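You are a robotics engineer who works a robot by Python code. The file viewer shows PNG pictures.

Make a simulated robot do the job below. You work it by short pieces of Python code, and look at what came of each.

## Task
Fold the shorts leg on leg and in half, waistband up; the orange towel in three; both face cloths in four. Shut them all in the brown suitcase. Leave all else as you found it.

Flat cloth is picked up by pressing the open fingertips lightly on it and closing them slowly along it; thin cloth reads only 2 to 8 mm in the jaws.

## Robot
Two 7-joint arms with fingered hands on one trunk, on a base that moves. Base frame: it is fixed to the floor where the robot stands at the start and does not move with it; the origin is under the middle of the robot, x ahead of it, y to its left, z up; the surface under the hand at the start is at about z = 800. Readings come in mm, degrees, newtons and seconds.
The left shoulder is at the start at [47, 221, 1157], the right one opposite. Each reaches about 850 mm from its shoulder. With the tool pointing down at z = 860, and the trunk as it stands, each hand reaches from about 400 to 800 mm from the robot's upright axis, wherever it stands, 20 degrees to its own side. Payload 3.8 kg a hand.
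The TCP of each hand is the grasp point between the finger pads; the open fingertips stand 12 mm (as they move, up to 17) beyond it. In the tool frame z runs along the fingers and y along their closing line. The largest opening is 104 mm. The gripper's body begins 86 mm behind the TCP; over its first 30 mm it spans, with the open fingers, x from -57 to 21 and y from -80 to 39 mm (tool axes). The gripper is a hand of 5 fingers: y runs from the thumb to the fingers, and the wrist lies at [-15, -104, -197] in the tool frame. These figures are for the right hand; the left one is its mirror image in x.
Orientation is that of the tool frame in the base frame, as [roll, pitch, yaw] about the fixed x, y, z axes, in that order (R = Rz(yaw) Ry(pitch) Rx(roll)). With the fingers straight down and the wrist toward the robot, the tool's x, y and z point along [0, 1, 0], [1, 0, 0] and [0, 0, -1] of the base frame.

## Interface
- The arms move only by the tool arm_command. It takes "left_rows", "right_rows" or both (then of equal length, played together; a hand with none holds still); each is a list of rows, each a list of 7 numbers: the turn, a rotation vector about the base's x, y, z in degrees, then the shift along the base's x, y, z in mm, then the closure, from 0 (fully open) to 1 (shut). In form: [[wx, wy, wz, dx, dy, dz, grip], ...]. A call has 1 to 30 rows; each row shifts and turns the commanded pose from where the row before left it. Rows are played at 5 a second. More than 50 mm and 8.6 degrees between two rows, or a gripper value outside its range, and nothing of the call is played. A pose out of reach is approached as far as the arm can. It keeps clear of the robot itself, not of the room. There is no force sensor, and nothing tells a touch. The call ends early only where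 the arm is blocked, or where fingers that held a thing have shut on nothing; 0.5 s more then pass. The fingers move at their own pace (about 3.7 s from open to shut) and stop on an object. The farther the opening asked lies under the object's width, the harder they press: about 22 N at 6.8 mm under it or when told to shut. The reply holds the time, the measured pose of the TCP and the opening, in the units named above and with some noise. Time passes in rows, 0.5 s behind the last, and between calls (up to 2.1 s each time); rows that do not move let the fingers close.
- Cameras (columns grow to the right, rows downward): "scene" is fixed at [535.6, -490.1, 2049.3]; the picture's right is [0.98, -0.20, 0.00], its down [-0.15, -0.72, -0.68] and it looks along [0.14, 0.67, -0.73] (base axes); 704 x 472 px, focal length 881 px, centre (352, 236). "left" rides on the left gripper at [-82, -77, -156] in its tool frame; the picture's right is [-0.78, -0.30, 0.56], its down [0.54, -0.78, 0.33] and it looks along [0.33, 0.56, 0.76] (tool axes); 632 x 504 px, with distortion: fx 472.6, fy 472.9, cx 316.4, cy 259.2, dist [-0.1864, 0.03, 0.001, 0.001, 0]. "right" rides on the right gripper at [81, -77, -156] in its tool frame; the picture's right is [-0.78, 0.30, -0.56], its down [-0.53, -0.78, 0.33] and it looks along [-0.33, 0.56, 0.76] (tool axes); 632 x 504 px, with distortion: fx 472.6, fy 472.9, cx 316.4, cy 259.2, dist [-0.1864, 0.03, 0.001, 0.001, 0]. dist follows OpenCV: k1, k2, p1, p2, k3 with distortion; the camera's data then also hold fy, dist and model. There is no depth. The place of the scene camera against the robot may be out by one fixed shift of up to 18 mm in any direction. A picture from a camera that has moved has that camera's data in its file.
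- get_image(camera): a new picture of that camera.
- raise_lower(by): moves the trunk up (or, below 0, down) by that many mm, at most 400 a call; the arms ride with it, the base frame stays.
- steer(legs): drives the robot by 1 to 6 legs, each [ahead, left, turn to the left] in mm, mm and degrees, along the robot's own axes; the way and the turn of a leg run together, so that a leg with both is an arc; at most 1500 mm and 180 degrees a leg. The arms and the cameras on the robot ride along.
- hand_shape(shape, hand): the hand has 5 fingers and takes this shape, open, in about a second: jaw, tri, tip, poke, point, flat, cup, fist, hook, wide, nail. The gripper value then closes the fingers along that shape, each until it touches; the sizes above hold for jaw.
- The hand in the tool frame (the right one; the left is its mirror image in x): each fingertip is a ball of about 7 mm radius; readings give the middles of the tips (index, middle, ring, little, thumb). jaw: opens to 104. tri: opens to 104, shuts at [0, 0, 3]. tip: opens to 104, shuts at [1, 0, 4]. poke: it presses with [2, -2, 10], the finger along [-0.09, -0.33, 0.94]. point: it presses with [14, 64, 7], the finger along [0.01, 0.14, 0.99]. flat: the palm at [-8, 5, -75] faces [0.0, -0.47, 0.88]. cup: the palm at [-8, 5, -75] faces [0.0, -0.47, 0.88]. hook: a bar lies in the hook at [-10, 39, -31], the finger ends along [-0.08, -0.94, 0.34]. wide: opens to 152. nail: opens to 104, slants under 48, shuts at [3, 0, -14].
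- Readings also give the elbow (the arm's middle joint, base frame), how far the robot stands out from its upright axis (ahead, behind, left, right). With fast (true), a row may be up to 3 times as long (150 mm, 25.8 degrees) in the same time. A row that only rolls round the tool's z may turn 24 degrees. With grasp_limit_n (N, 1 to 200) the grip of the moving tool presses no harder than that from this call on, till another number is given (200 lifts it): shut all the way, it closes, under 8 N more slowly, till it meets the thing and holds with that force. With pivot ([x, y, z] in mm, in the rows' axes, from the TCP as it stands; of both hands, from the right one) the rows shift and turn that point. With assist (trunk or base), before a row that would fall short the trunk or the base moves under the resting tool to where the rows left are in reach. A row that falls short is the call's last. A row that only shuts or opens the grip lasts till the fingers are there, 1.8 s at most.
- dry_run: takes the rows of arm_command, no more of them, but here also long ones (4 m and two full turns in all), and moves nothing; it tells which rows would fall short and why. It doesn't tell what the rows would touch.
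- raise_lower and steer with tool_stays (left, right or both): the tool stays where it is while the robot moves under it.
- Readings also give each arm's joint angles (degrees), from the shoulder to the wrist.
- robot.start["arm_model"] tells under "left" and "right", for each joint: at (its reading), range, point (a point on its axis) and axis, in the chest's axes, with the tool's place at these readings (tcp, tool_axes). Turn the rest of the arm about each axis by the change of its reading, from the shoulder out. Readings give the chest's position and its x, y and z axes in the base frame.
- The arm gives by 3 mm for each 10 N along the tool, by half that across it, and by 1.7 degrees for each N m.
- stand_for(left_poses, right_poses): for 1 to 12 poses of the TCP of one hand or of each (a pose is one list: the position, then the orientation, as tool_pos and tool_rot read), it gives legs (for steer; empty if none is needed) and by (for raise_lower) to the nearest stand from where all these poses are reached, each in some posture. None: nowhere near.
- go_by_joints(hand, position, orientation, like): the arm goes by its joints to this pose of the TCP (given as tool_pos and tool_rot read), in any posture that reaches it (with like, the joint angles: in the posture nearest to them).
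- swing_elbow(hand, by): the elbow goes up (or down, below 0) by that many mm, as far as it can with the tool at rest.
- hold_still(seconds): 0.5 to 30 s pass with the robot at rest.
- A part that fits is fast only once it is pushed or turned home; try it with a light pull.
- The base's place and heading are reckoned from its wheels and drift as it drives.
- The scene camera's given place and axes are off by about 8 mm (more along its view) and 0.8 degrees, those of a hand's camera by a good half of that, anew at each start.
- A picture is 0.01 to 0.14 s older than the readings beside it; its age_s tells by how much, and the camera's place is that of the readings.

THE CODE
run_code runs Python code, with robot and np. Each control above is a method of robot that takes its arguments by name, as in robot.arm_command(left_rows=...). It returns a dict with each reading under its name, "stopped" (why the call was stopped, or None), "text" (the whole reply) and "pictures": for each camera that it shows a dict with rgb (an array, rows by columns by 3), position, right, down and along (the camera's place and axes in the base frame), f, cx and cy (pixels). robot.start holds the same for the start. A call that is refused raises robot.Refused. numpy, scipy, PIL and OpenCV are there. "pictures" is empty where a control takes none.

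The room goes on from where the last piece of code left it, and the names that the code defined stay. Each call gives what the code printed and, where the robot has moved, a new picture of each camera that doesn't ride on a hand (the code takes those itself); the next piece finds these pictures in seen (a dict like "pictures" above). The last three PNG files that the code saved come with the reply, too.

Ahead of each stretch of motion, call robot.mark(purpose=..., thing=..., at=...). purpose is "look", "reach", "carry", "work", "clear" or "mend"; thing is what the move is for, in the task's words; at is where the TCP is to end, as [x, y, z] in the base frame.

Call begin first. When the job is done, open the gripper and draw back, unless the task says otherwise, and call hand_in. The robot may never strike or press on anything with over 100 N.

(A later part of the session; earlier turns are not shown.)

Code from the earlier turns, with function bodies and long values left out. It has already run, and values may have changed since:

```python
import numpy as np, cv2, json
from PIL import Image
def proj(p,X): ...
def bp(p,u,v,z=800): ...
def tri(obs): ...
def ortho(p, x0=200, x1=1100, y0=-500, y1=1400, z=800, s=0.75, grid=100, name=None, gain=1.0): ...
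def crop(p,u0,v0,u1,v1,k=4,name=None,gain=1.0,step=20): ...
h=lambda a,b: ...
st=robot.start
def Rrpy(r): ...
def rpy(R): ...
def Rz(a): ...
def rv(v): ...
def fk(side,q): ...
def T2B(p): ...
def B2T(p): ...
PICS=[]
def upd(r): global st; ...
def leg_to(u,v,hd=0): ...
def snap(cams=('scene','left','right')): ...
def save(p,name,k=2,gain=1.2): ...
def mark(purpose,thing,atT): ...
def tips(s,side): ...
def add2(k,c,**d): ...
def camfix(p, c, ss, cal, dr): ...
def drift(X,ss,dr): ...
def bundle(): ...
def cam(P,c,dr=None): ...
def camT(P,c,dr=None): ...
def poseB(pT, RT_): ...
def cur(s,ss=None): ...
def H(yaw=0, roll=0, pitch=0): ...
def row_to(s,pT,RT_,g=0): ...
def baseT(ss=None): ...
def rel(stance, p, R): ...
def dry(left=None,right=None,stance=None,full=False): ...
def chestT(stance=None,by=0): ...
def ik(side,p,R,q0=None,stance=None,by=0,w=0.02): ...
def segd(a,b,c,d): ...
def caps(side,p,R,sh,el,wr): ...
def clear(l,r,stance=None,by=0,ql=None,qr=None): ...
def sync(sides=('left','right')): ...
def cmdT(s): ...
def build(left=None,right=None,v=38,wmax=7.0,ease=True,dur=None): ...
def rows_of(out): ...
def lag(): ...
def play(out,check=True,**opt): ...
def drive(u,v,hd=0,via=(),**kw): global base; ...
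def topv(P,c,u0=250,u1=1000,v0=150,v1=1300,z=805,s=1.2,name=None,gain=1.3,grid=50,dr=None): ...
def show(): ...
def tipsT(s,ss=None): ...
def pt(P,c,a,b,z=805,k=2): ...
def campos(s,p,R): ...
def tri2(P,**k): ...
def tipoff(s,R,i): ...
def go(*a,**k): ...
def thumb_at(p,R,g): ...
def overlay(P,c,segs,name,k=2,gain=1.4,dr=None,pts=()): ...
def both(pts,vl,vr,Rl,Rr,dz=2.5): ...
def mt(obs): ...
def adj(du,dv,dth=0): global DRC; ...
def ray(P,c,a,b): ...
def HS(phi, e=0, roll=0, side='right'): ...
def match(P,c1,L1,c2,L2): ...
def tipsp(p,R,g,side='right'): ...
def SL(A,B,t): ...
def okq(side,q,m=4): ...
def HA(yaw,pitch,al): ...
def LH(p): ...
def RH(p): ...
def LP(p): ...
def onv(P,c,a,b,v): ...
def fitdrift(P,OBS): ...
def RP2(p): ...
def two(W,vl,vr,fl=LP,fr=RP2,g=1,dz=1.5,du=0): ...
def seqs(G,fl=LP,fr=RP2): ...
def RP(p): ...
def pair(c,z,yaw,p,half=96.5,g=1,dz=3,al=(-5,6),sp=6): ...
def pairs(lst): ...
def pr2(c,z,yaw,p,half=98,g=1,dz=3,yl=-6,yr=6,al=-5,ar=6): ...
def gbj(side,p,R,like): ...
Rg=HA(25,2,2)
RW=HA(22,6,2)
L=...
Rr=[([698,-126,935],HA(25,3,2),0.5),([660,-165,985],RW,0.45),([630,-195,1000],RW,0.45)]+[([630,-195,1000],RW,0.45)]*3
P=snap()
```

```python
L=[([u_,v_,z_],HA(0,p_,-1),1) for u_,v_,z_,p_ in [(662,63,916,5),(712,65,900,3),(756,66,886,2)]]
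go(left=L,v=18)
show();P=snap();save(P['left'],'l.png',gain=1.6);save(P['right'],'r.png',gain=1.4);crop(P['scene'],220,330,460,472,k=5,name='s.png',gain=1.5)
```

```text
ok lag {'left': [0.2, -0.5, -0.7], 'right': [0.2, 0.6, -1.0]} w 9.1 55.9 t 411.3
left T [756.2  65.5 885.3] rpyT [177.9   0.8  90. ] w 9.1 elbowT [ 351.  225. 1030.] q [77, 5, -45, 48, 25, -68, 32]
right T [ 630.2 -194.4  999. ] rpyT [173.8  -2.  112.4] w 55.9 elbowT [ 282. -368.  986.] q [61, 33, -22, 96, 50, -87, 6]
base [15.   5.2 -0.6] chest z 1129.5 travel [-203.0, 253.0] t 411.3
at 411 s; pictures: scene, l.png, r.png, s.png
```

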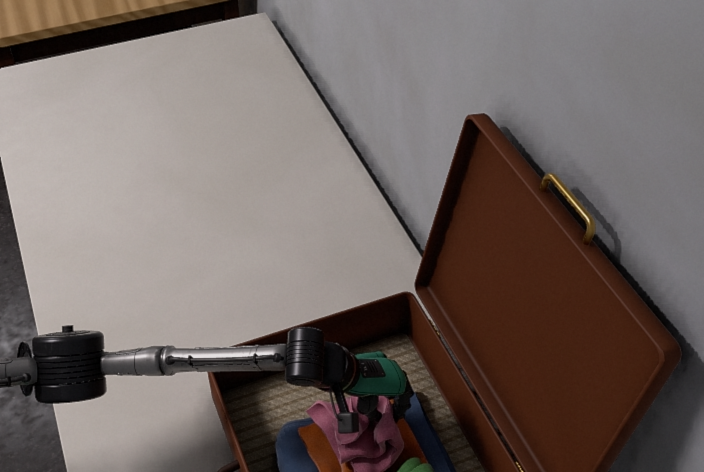

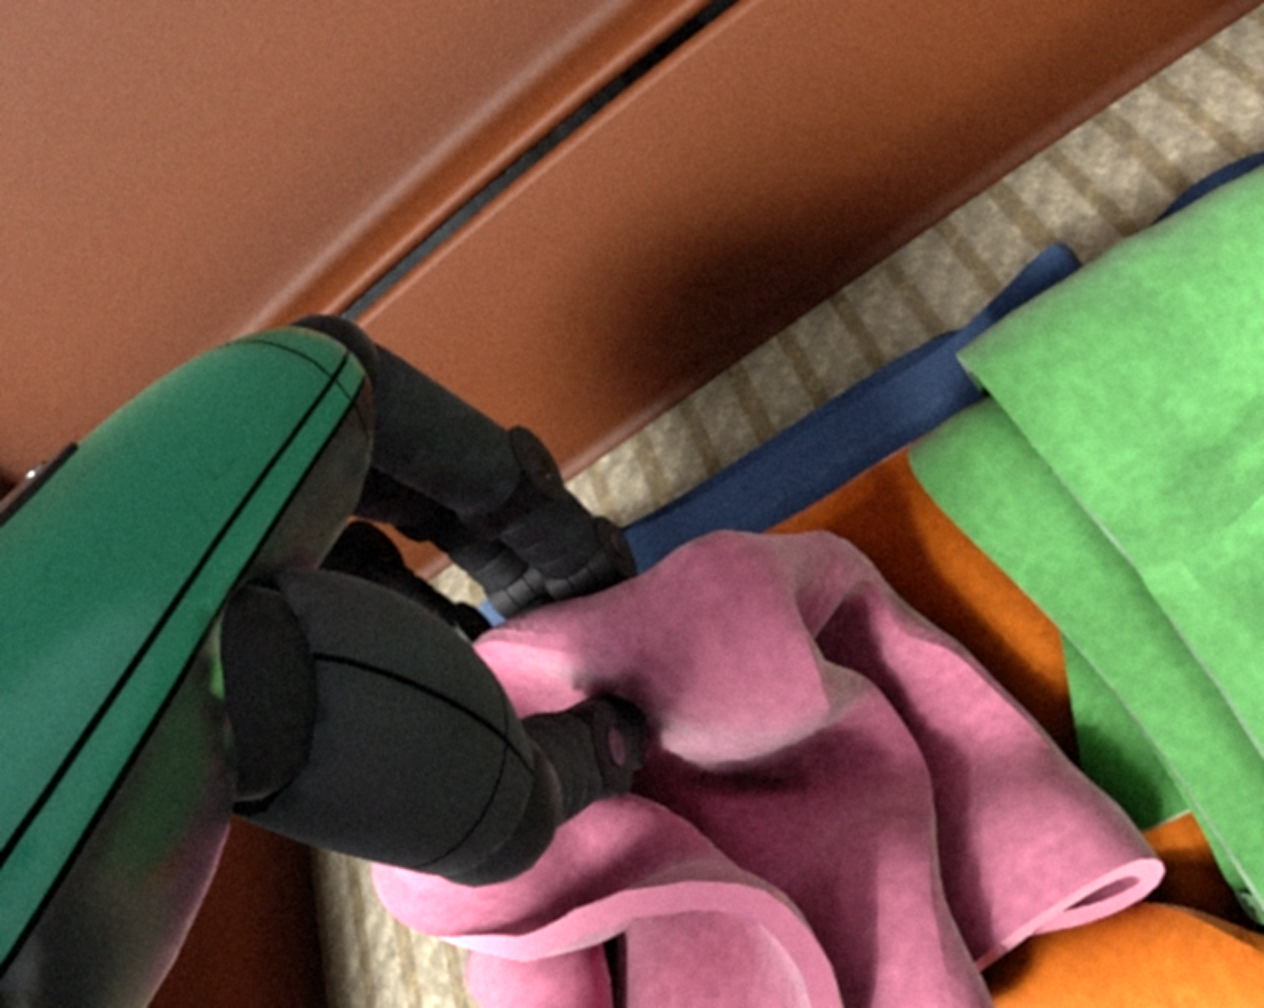

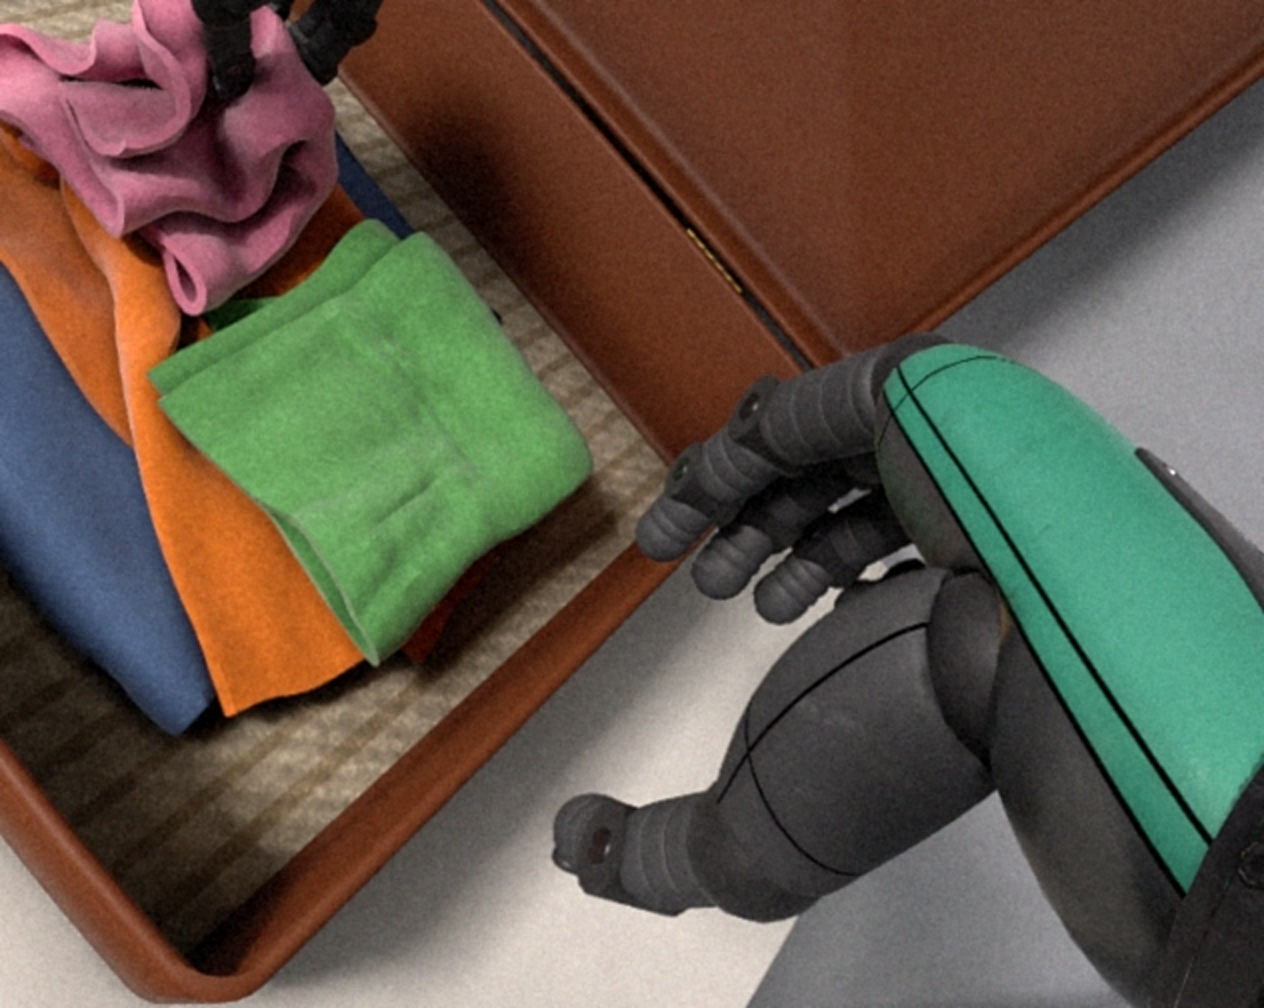

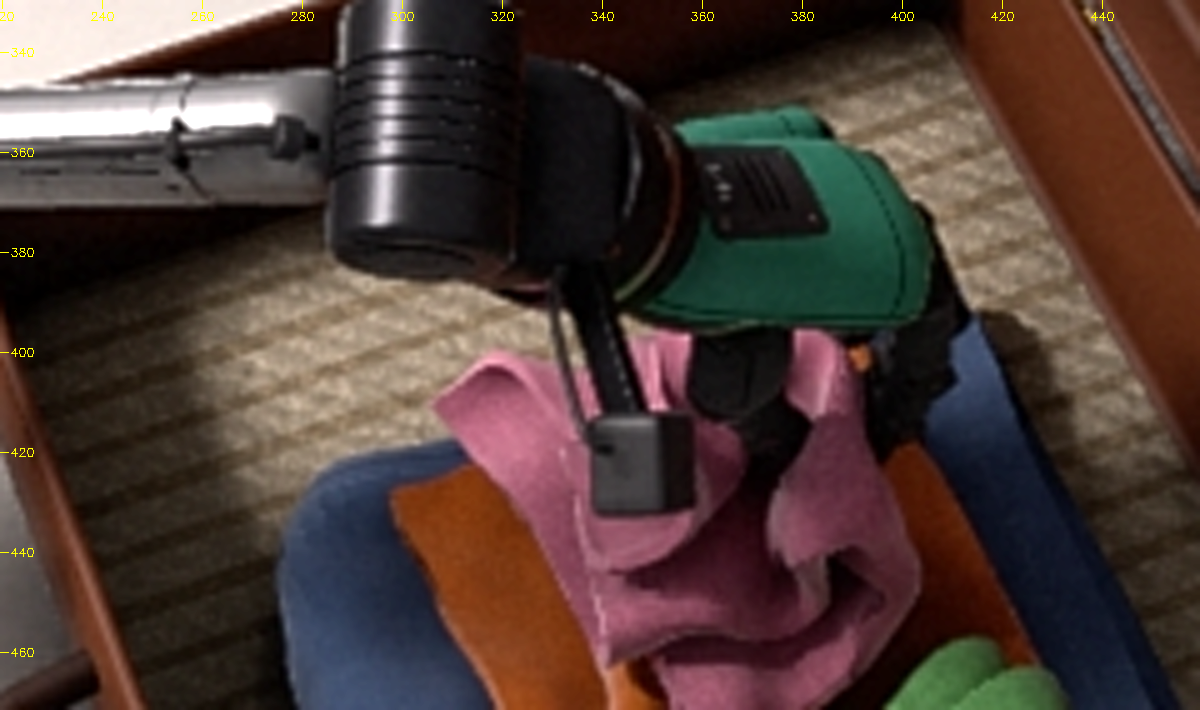

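```python
mark('mend','orange towel',[640,200,1040])
L=[([738,66,928],HA(0,3,-1),1),([700,68,972],HA(0,5,-1),1),([668,85,1015],HA(0,7,-1),1),([640,200,1040],HA(-4,9,-1),1)]
print(dry(left=L))
go(left=L,v=[18,20,25,35])
show();P=snap();save(P['left'],'l.png',gain=1.6);save(P['right'],'r.png',gain=1.4);crop(P['scene'],220,330,460,472,k=5,name='s.png',gain=1.5)
```

```text
every row is in reach
ok lag {'left': [0.7, -0.1, -1.0], 'right': [0.2, 0.4, -1.2]} w 8.4 55.9 t 414.6
left T [ 640.7  199.9 1039. ] rpyT [171.1   0.6  85.8] w 8.4 elbowT [ 298.  378. 1015.] q [68, 35, -30, 100, 39, -91, 28]
right T [ 630.2 -194.6  998.8] rpyT [173.8  -2.1 112.4] w 55.9 elbowT [ 282. -368.  986.] q [61, 33, -22, 96, 50, -87, 6]
base [15.   5.2 -0.6] chest z 1129.7 travel [-203.0, 253.0] t 414.6
at 415 s; pictures: scene, l.png, r.png, s.png
```

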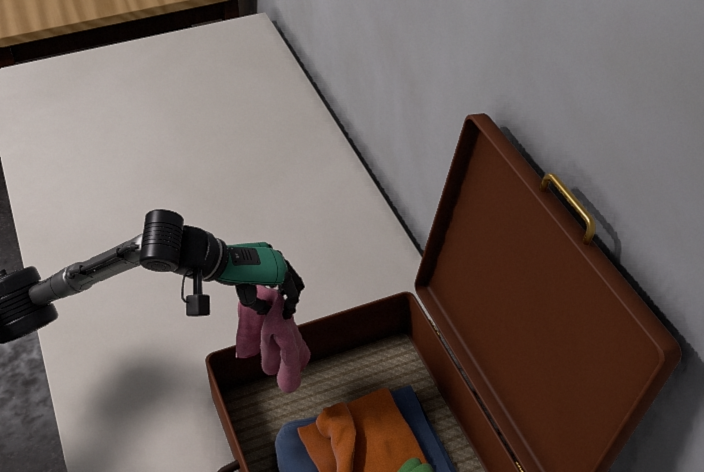

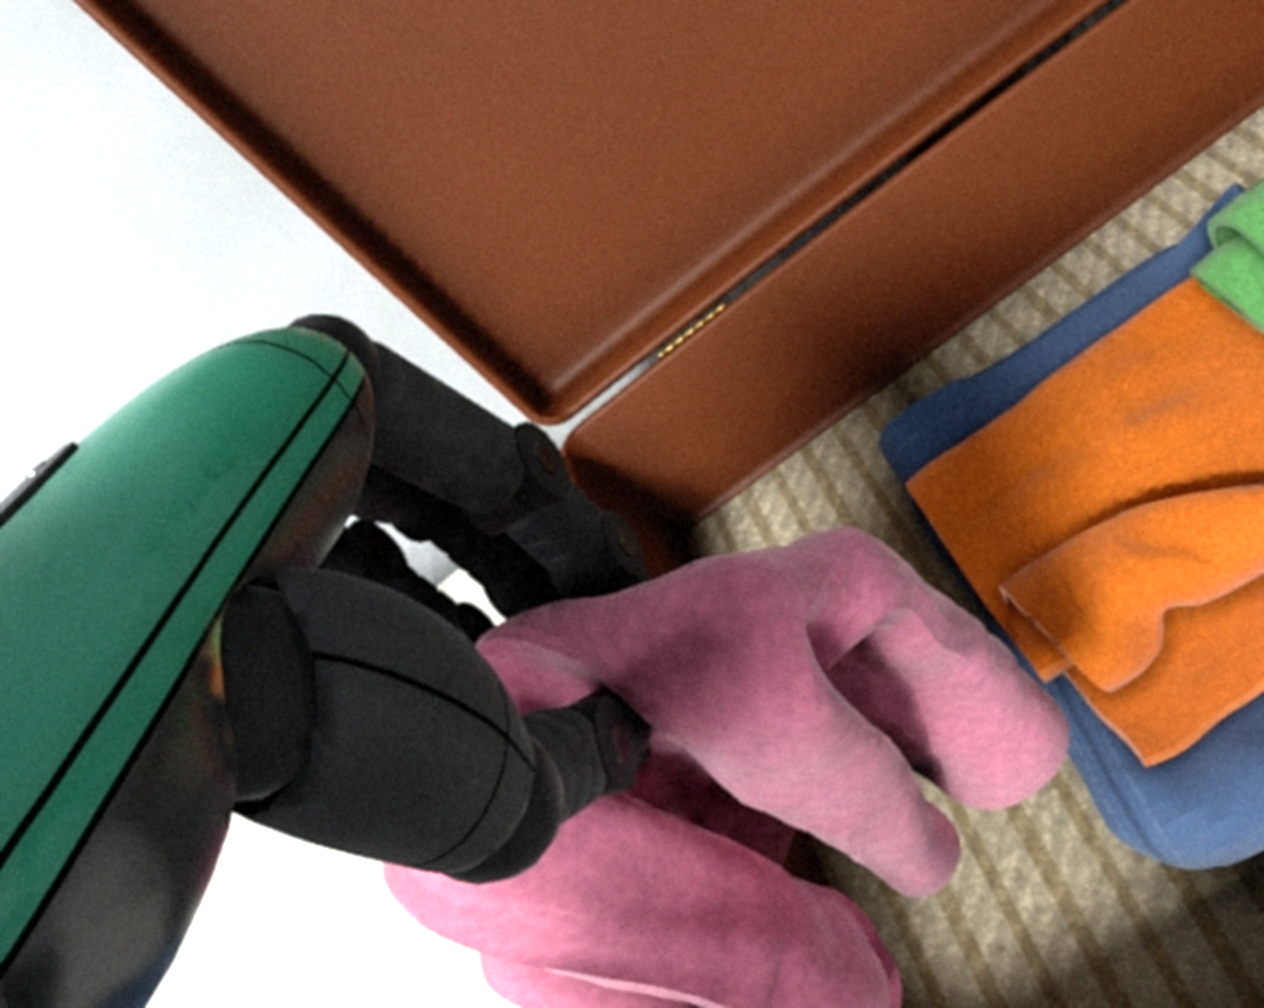

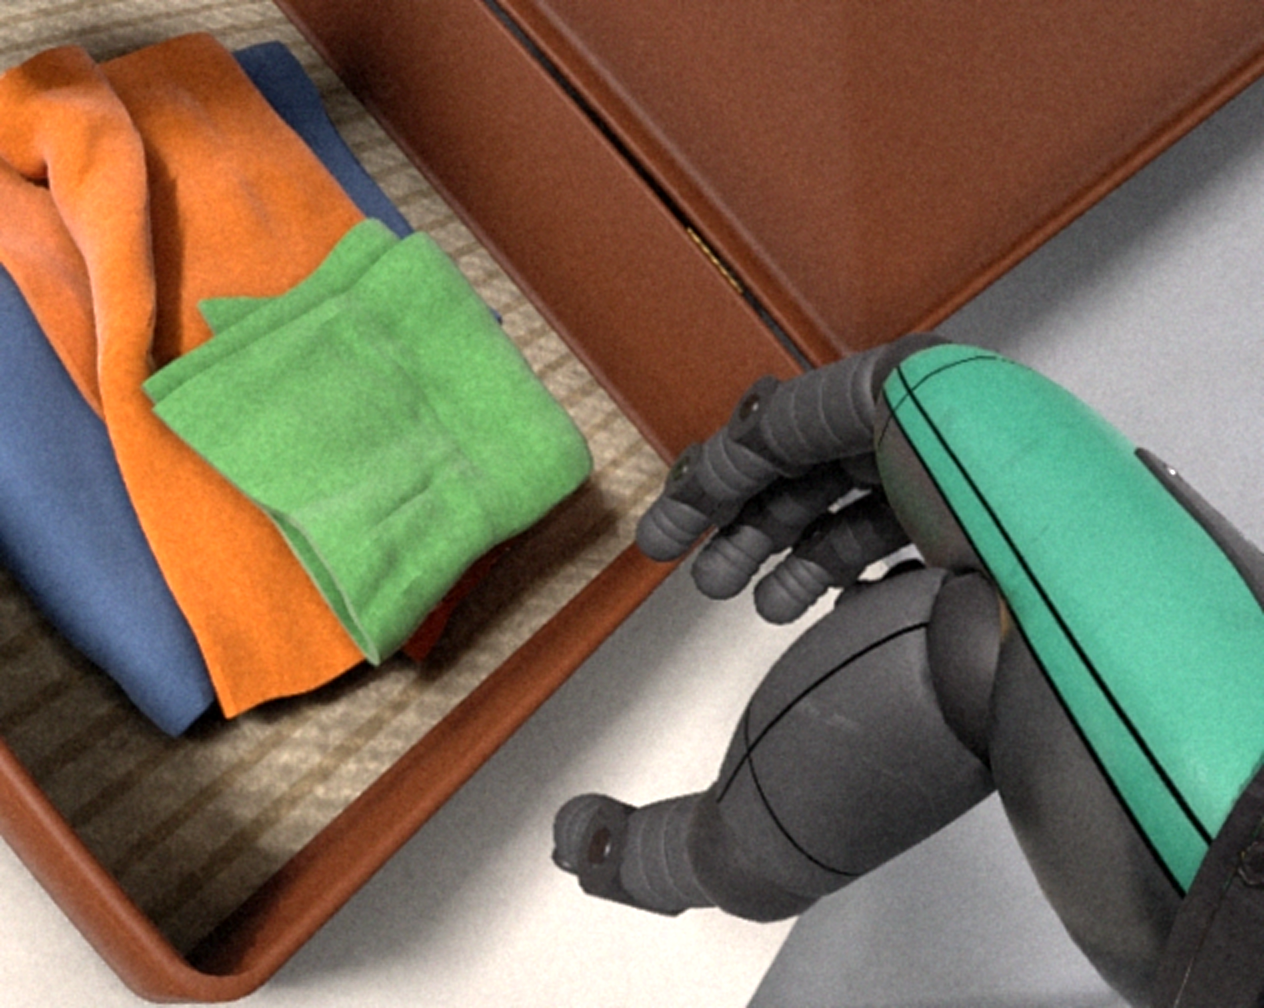

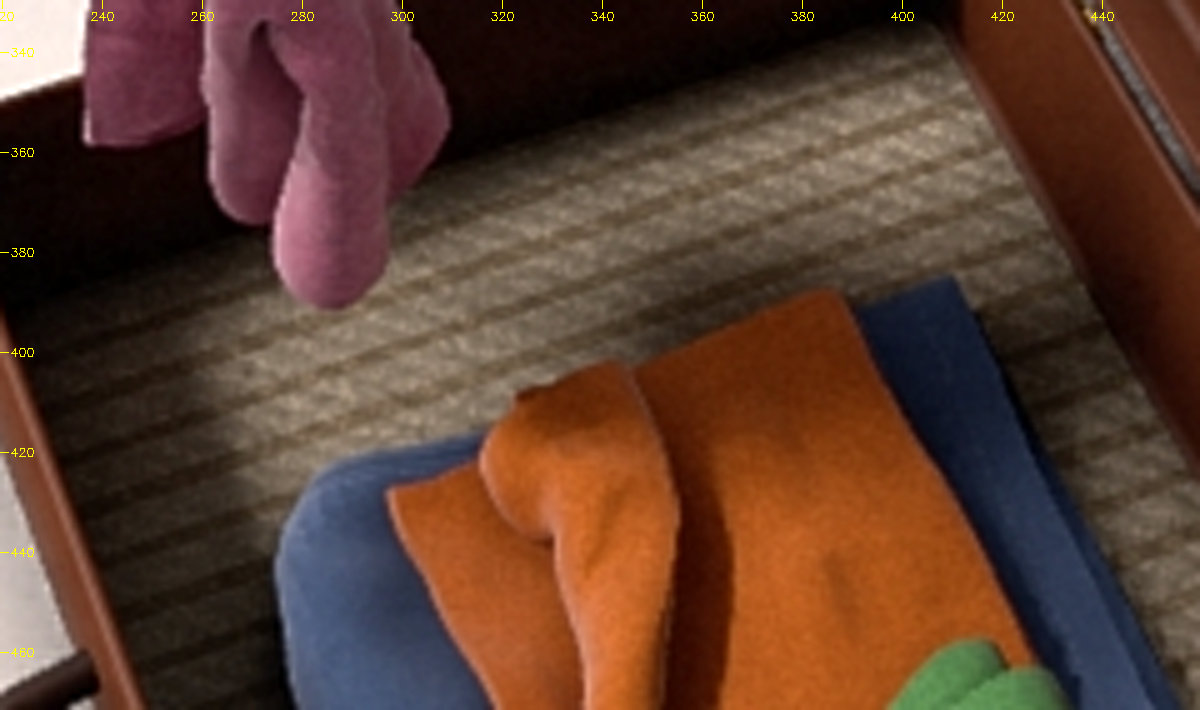

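```python
crop(P['left'],440,200,632,420,k=5,name='l.png',gain=1.5);crop(P['right'],0,0,200,260,k=4,name='r.png',gain=1.3)
topv(P,'scene',560,860,-20,200,z=860,s=4,name='s.png',gain=1.7)
print('ridge top left end',tri2(P,left=(1003,588),scene=(2*342.5,2*402),right=(78,45)))
print('ridge top LS',tri2(P,left=(1003,588),scene=(2*342.5,2*402)))
print('corner?',tri2(P,left=(1105,691),scene=(2*315.5,2*421)))
print('low corner',tri2(P,left=(1146,766),scene=(2*297,2*427.5)))
print('notch',tri2(P,left=(1165,608),scene=(2*330,2*437),right=(47,178)))
print('far-left',tri2(P,left=(907,484),scene=(2*386,2*387.5),right=(205,33)))
```

```text
ridge top left end (array([721.1, 129.6, 858.8]), [array([ 0.7, -2.2]), array([ 0.7, -1.2]), array([-3. ,  1.7])])
ridge top LS (array([720.9, 130.6, 855.4]), [array([1. , 0.6]), array([ 0.3, -0.4])])
corner? (array([671. , 121.8, 842.2]), [array([0., 0.]), array([ 0., -0.])])
low corner (array([641.2, 124.4, 837.9]), [array([0.3, 0.3]), array([ 0.2, -0.1])])
notch (array([685.1,  86.3, 838.4]), [array([1.5, 0.8]), array([2.3, 0.7]), array([-3.6, -2.3])])
far-left (array([800.9, 138.5, 840.7]), [array([ 0.6, -1.3]), array([ 0.5, -0.7]), array([-1.9,  0.7])])
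at 415 s; pictures: l.png, r.png, s.png
```

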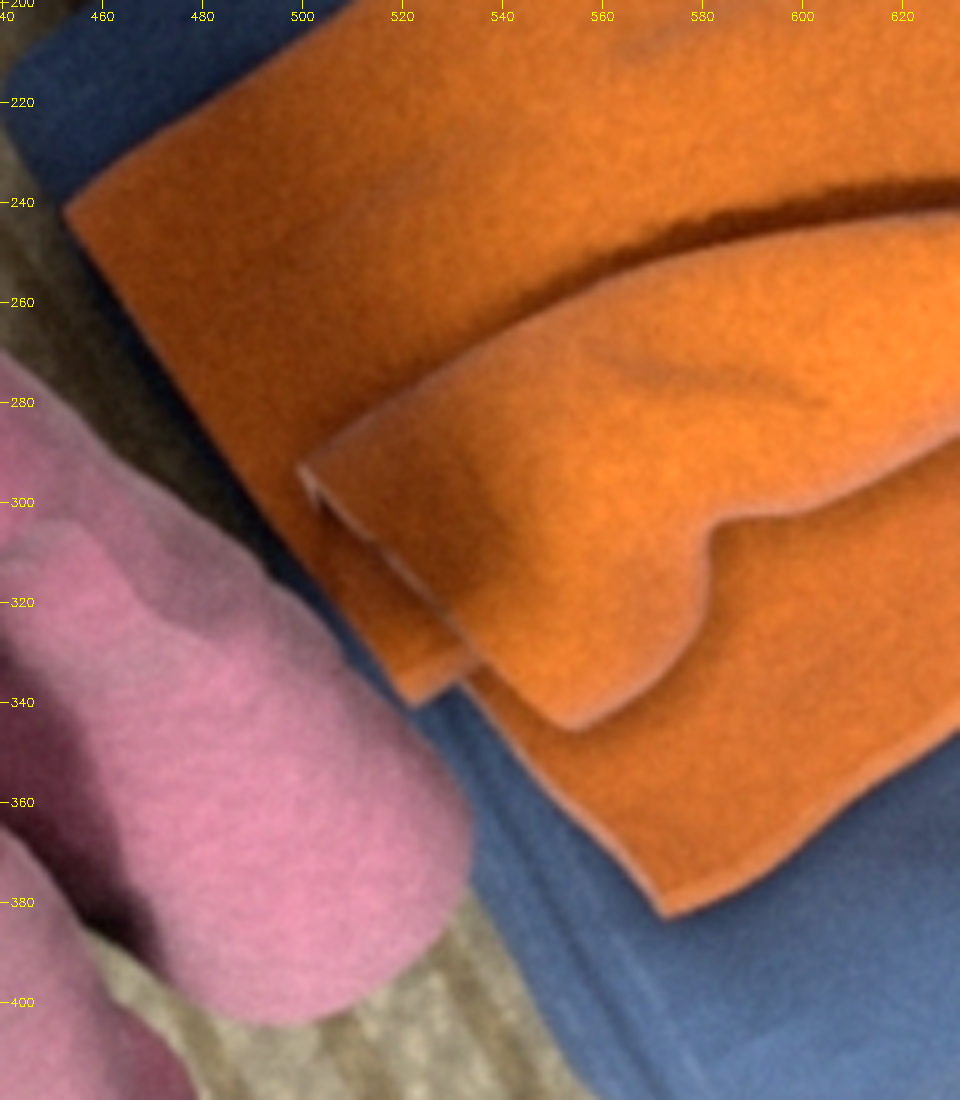

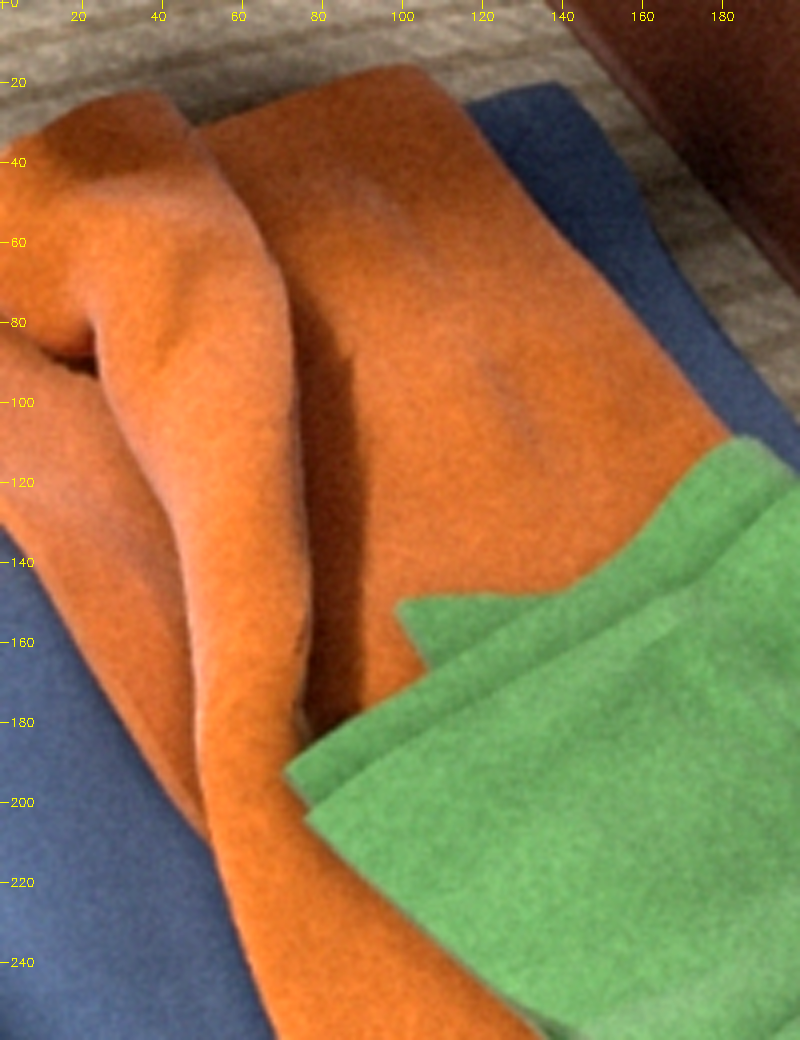

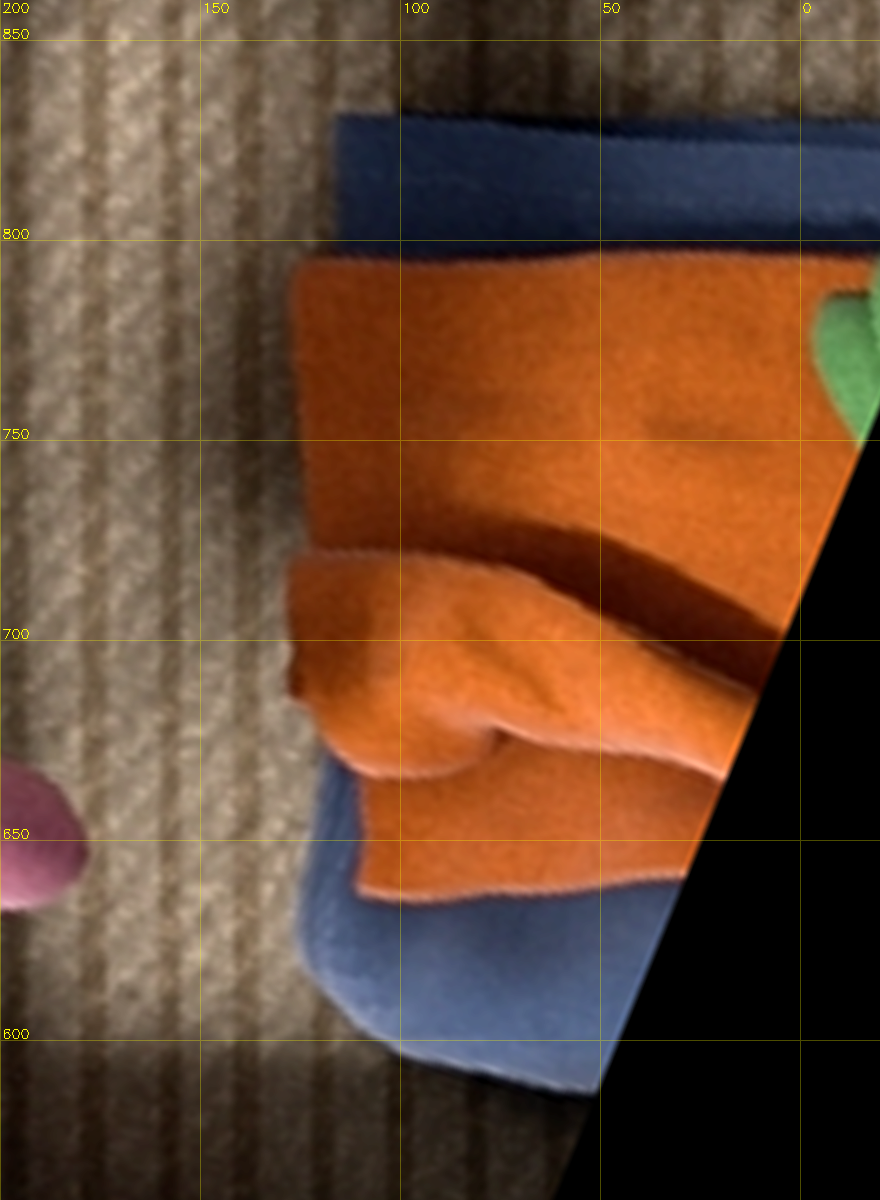

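```python
mark('mend','orange towel',[672,104,860])
L=[([630,300,1042],HA(-6,9,-1),1),([615,360,1045],HA(-6,9,-1),1)]
Rr=[([635,-50,985],HA(14,8,2),0.5),([652,100,925],HA(6,8,3),0.55)]
print(dry(left=L,right=Rr));clear(L[-1][:2],Rr[-1][:2]);clear(L[0][:2],Rr[0][:2]);clear(L[-1][:2],([672,104,857],HA(6,3,4)))
go(left=L,right=Rr,v=36)
show();P2=snap();save(P2['left'],'l.png',gain=1.6);save(P2['right'],'r.png',gain=1.4);crop(P2['scene'],220,330,460,472,k=5,name='s.png',gain=1.5)
```

```text
every row is in reach
None gap 121 (6, 6) L err 0.0 [ 57.  51. -12.  97.  55. -86.   9.] el [ 233.  446. 1017.] | R err 0.0 [ 68.  -5. -48.  73.  11. -80.  44.] el [ 326. -173.  987.]
None gap 181 (6, 6) L err 0.0 [ 62.  46. -20.  99.  50. -87.  16.] el [ 258.  425. 1016.] | R err 0.0 [ 64.  17. -36.  96.  29. -88.  27.] el [ 315. -287.  977.]
None gap 132 (5, 6) L err 0.0 [ 57.  51. -12.  97.  55. -86.   9.] el [ 233.  446. 1017.] | R err 0.0 [ 67.  -9. -48.  58.  13. -71.  42.] el [ 322. -155.  988.]
ok lag {'left': [0.9, 0.1, -0.5], 'right': [-0.2, 0.5, -0.8]} w 8.4 47.5 t 417.4
left T [ 615.9  360.1 1044.5] rpyT [171.1   0.8  83.9] w 8.4 elbowT [ 231.  450. 1022.] q [58, 52, -14, 97, 56, -85, 10]
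right T [651.8 100.5 924.2] rpyT [172.1  -3.1  96.6] w 47.5 elbowT [ 335. -189. 1002.] q [72, -2, -54, 73, 18, -79, 48]
base [15.   5.2 -0.6] chest z 1129.7 travel [-203.0, 253.0] t 417.4
at 418 s; pictures: scene, l.png, r.png, s.png
```

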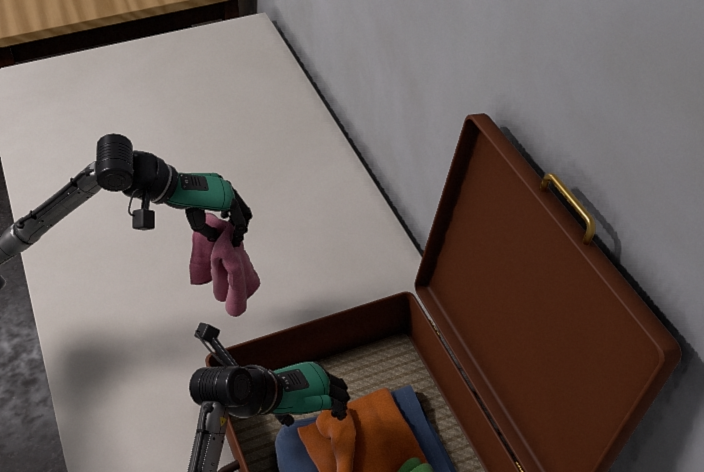

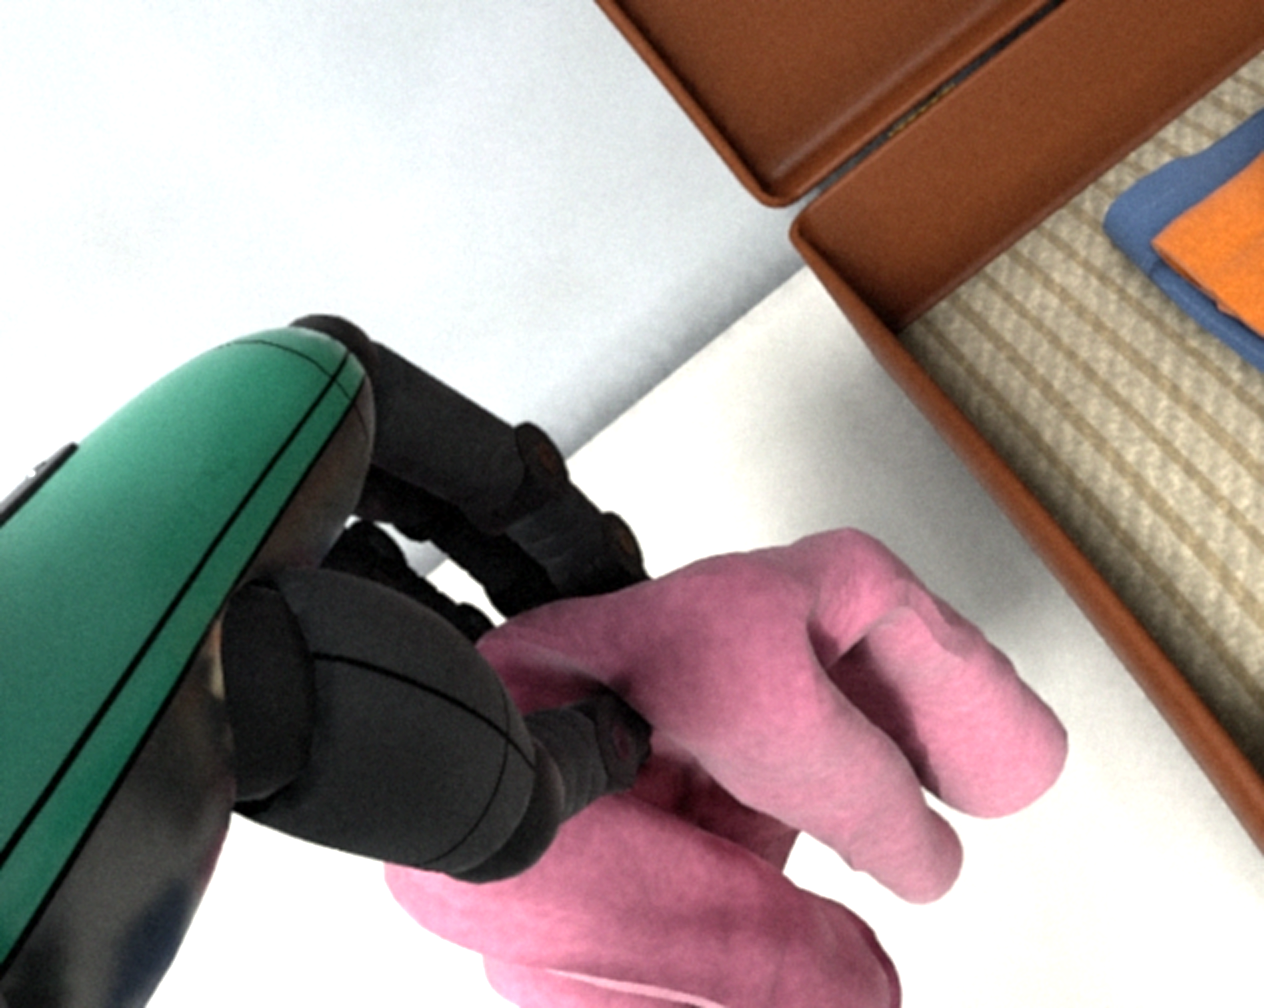

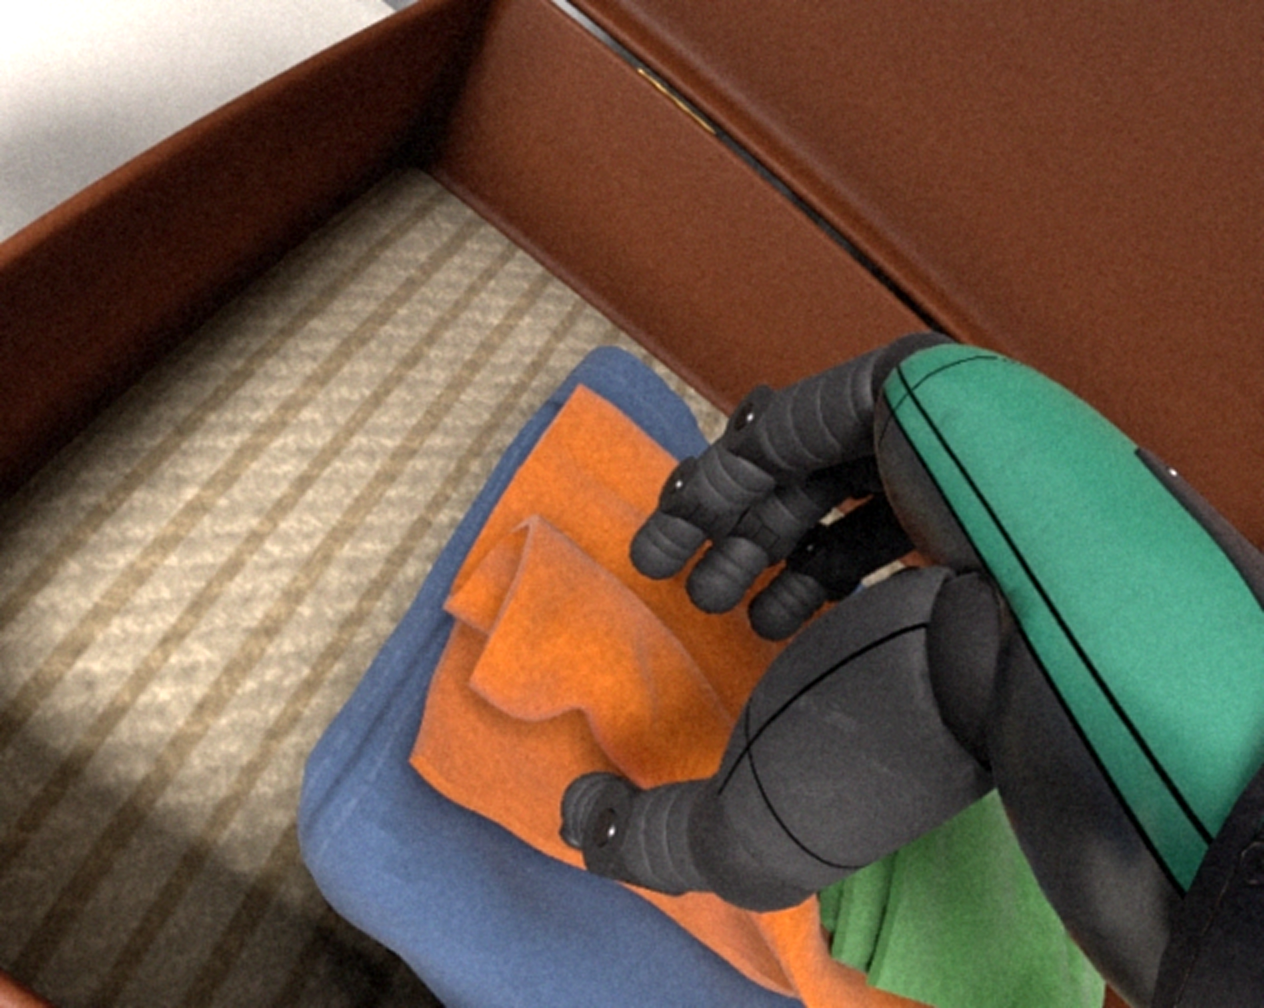

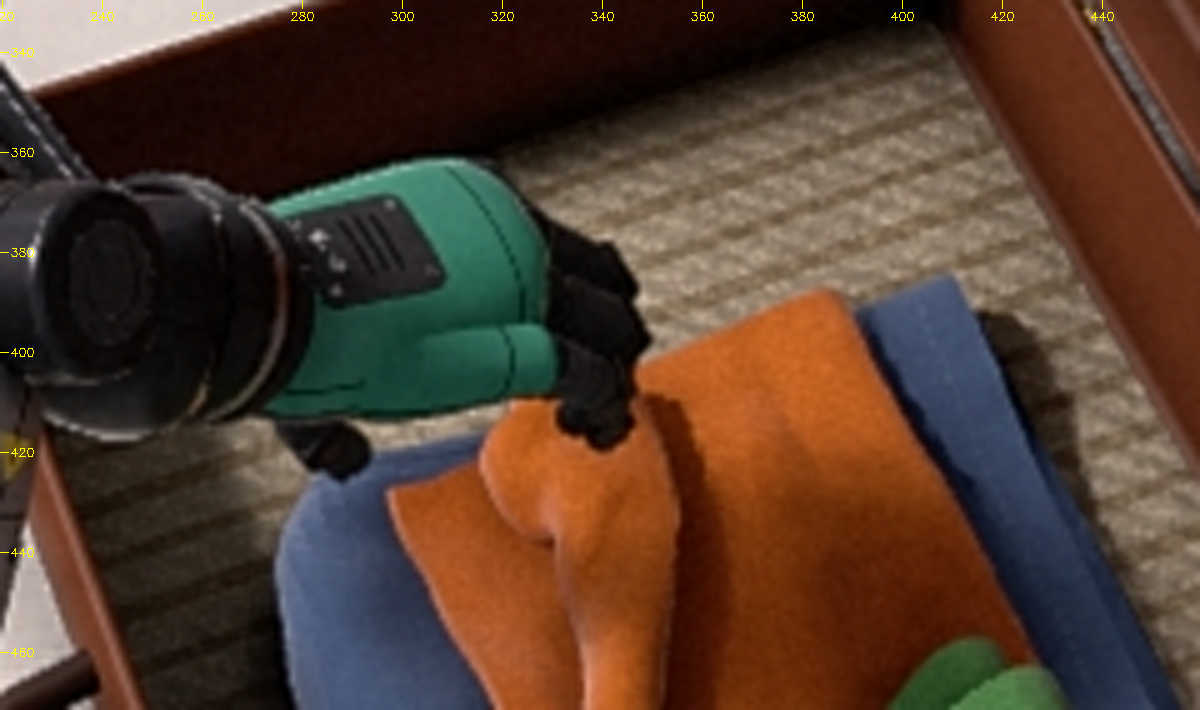

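```python
def trim(*obs):
    X,e=tri([(camT(Q,c),(a+0.5)/2-0.5,(b+0.5)/2-0.5) for Q,c,a,b in obs]);return X.round(1),np.abs(np.concatenate(e)).max().round(1)
print('corner',trim((P2,'right',472,684),(P,'left',1107,691)), trim((P2,'right',472,684),(P,'scene',631,841)))
print('ridge',trim((P2,'right',534,516),(P,'left',1000,587)), trim((P2,'right',534,516),(P,'scene',685,804),(P,'right',78,45)))
print('lower fold',trim((P2,'right',444,607),(P,'left',1044,682)))
print('notch',trim((P2,'right',584,710),(P,'left',1164,608)),trim((P2,'right',584,710),(P,'scene',660,872)),trim((P2,'right',584,710),(P,'right',48,165)))
print('inner corner',trim((P2,'right',410,761),(P,'scene',594,855)))
print('far-left',trim((P2,'right',580,385),(P,'scene',772,775)),trim((P2,'right',580,385),(P,'left',906,484)))
crop(P2['right'],190,230,390,440,k=5,name='r.png',gain=1.3)
topv(P2,'right',580,820,0,180,z=850,s=4.5,name='s.png',gain=1.3)
```

```text
corner (array([659.4, 120.8, 868.6]), np.float64(2.0)) (array([668.9, 116.7, 851.7]), np.float64(0.8))
ridge (array([709.8, 130.2, 876.6]), np.float64(2.3)) (array([719.8, 126.1, 863.3]), np.float64(1.5))
lower fold (array([676.3, 136.5, 864.3]), np.float64(2.0))
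notch (array([673.7,  89.6, 866. ]), np.float64(1.7)) (array([681. ,  83.6, 851.6]), np.float64(1.8)) (array([685.3,  82.2, 846.9]), np.float64(0.2))
inner corner (array([640.6, 119.9, 846.5]), np.float64(2.5))
far-left (array([797.6, 133.8, 847.1]), np.float64(0.1)) (array([783.3, 137.3, 861.1]), np.float64(2.8))
at 418 s; pictures: r.png, s.png
```

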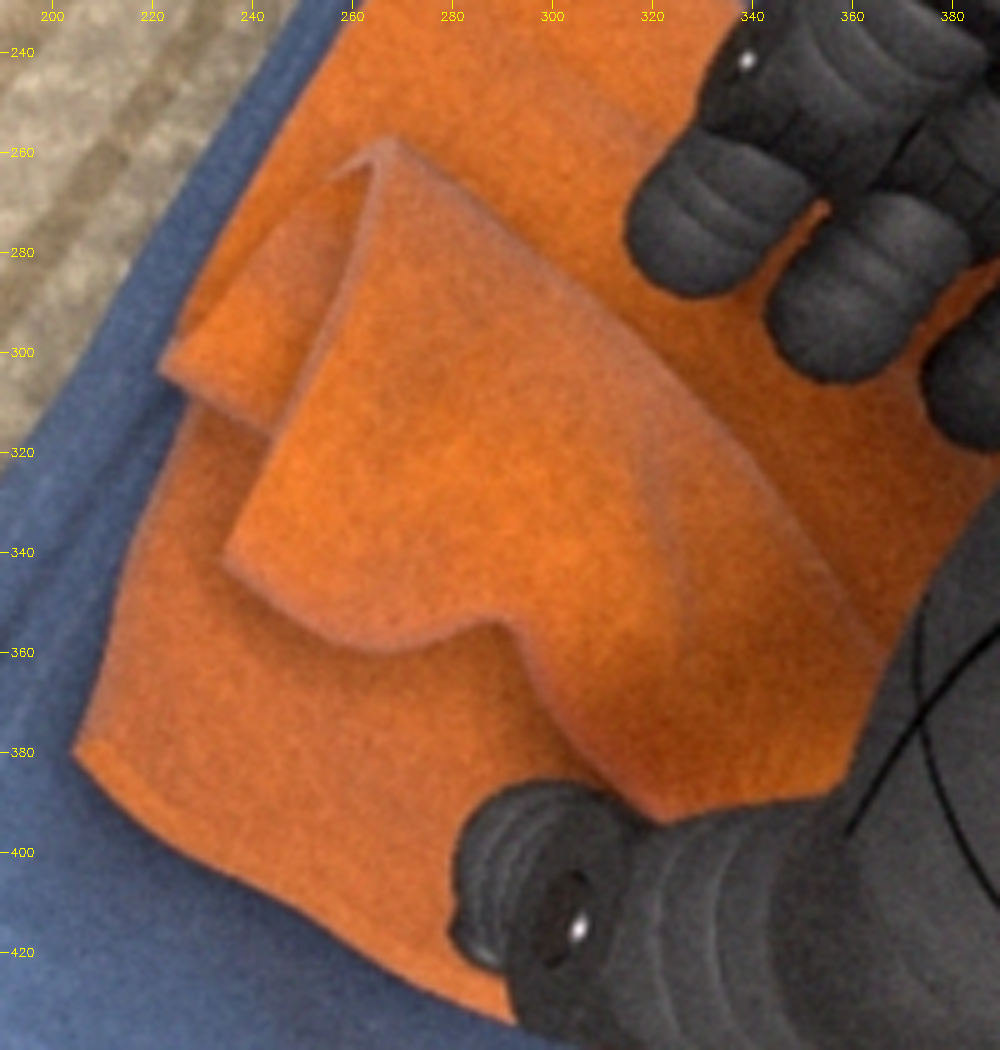

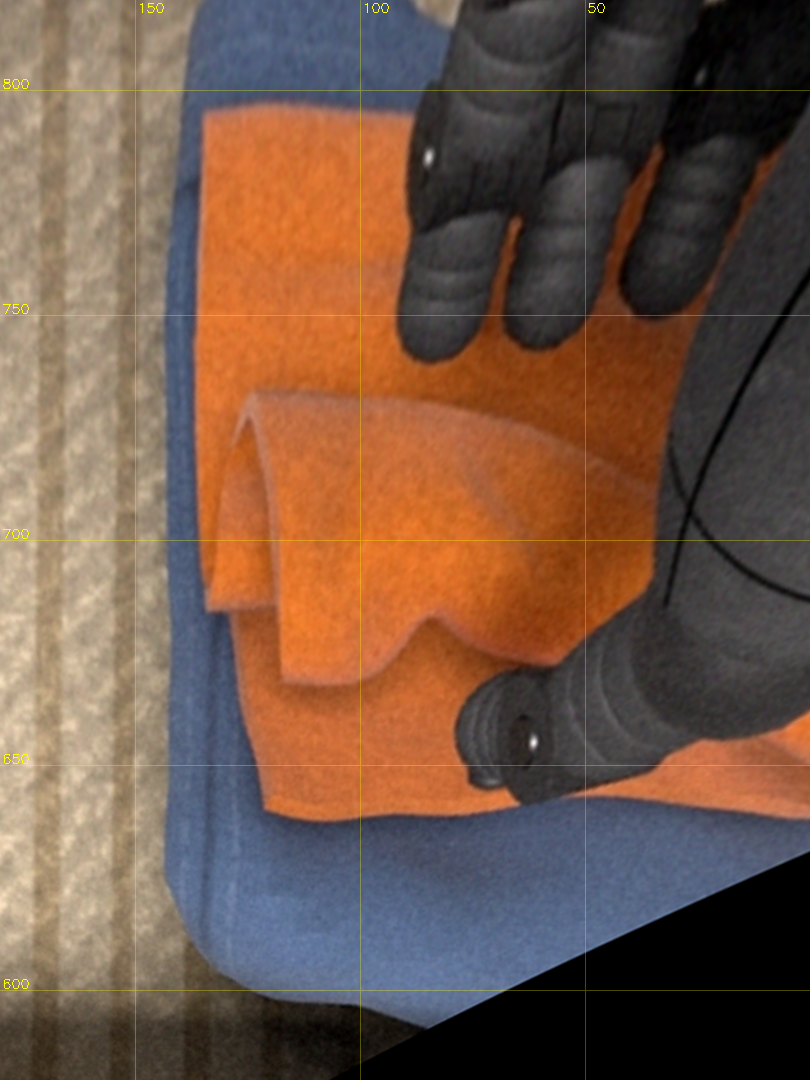

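```python
print(len(PICS));print([(i,round(Q['st']['time'])) for i,Q in enumerate(PICS)])
```

```text
118
[(0, 0), (1, 5), (2, 7), (3, 10), (4, 13), (5, 15), (6, 20), (7, 24), (8, 26), (9, 30), (10, 32), (11, 35), (12, 37), (13, 39), (14, 41), (15, 41), (16, 44), (17, 45), (18, 50), (19, 54), (20, 57), (21, 59), (22, 66), (23, 69), (24, 71), (25, 74), (26, 76), (27, 79), (28, 83), (29, 83), (30, 83), (31, 87), (32, 90), (33, 94), (34, 99), (35, 103), (36, 111), (37, 113), (38, 115), (39, 117), (40, 122), (41, 128), (42, 131), (43, 135), (44, 143), (45, 146), (46, 153), (47, 153), (48, 162), (49, 162), (50, 170), (51, 170), (52, 177), (53, 177), (54, 181), (55, 187), (56, 187), (57, 199), (58, 202), (59, 203), (60, 204), (61, 205), (62, 206), (63, 206), (64, 208), (65, 208), (66, 214), (67, 214), (68, 218), (69, 223), (70, 228), (71, 231), (72, 242), (73, 245), (74, 251), (75, 253), (76, 256), (77, 264), (78, 268), (79, 271), (80, 276), (81, 282), (82, 285), (83, 288), (84, 291), (85, 295), (86, 297), (87, 308), (88, 310), (89, 313), (90, 324), (91, 328), (92, 341), (93, 343), (94, 348), (95, 348), (96, 349), (97, 353), (98, 353), (99, 357), (100, 360), (101, 362), (102, 363), (103, 366), (104, 370), (105, 373), (106, 377), (107, 382), (108, 382), (109, 390), (110, 394), (111, 397), (112, 401), (113, 404), (114, 408), (115, 411), (116, 415), (117, 417)]
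at 418 s; pictures: none, as the robot has not moved
```

```python
def mont(idx,c,name,cols=4,box=None,k=1.0,gain=1.3):
    ims=[]
    for i in idx:
        if c not in PICS[i]: continue
        im=PICS[i][c]['rgb']
        if box: im=im[box[1]:box[3],box[0]:box[2]]
        im=np.clip(cv2.resize(im,None,fx=k,fy=k,interpolation=cv2.INTER_AREA if k<1 else cv2.INTER_CUBIC)*gain,0,255).astype(np.uint8).copy()
        cv2.putText(im,f"{i} t{round(PICS[i]['st']['time'])}",(4,18),0,0.6,(255,255,0),2);ims.append(im)
    while len(ims)%cols: ims.append(np.zeros_like(ims[0]))
    Image.fromarray(np.vstack([np.hstack(ims[j:j+cols]) for j in range(0,len(ims),cols)])).save(name)
mont([43,44,45,46,48,50,52,54,55,57,58,59,60,61,62,64,66,68,69,70],'scene','a.png',cols=5,box=(0,0,470,472),k=0.75)
mont([52,54,55,57,58,59,60,61,62,64,66,68],'left','b.png',cols=4,k=0.7)
mont([52,54,55,57,58,59,60,61,62,64,66,68],'right','c.png',cols=4,k=0.7)
```

```text
at 418 s; pictures: a.png, b.png, c.png
```

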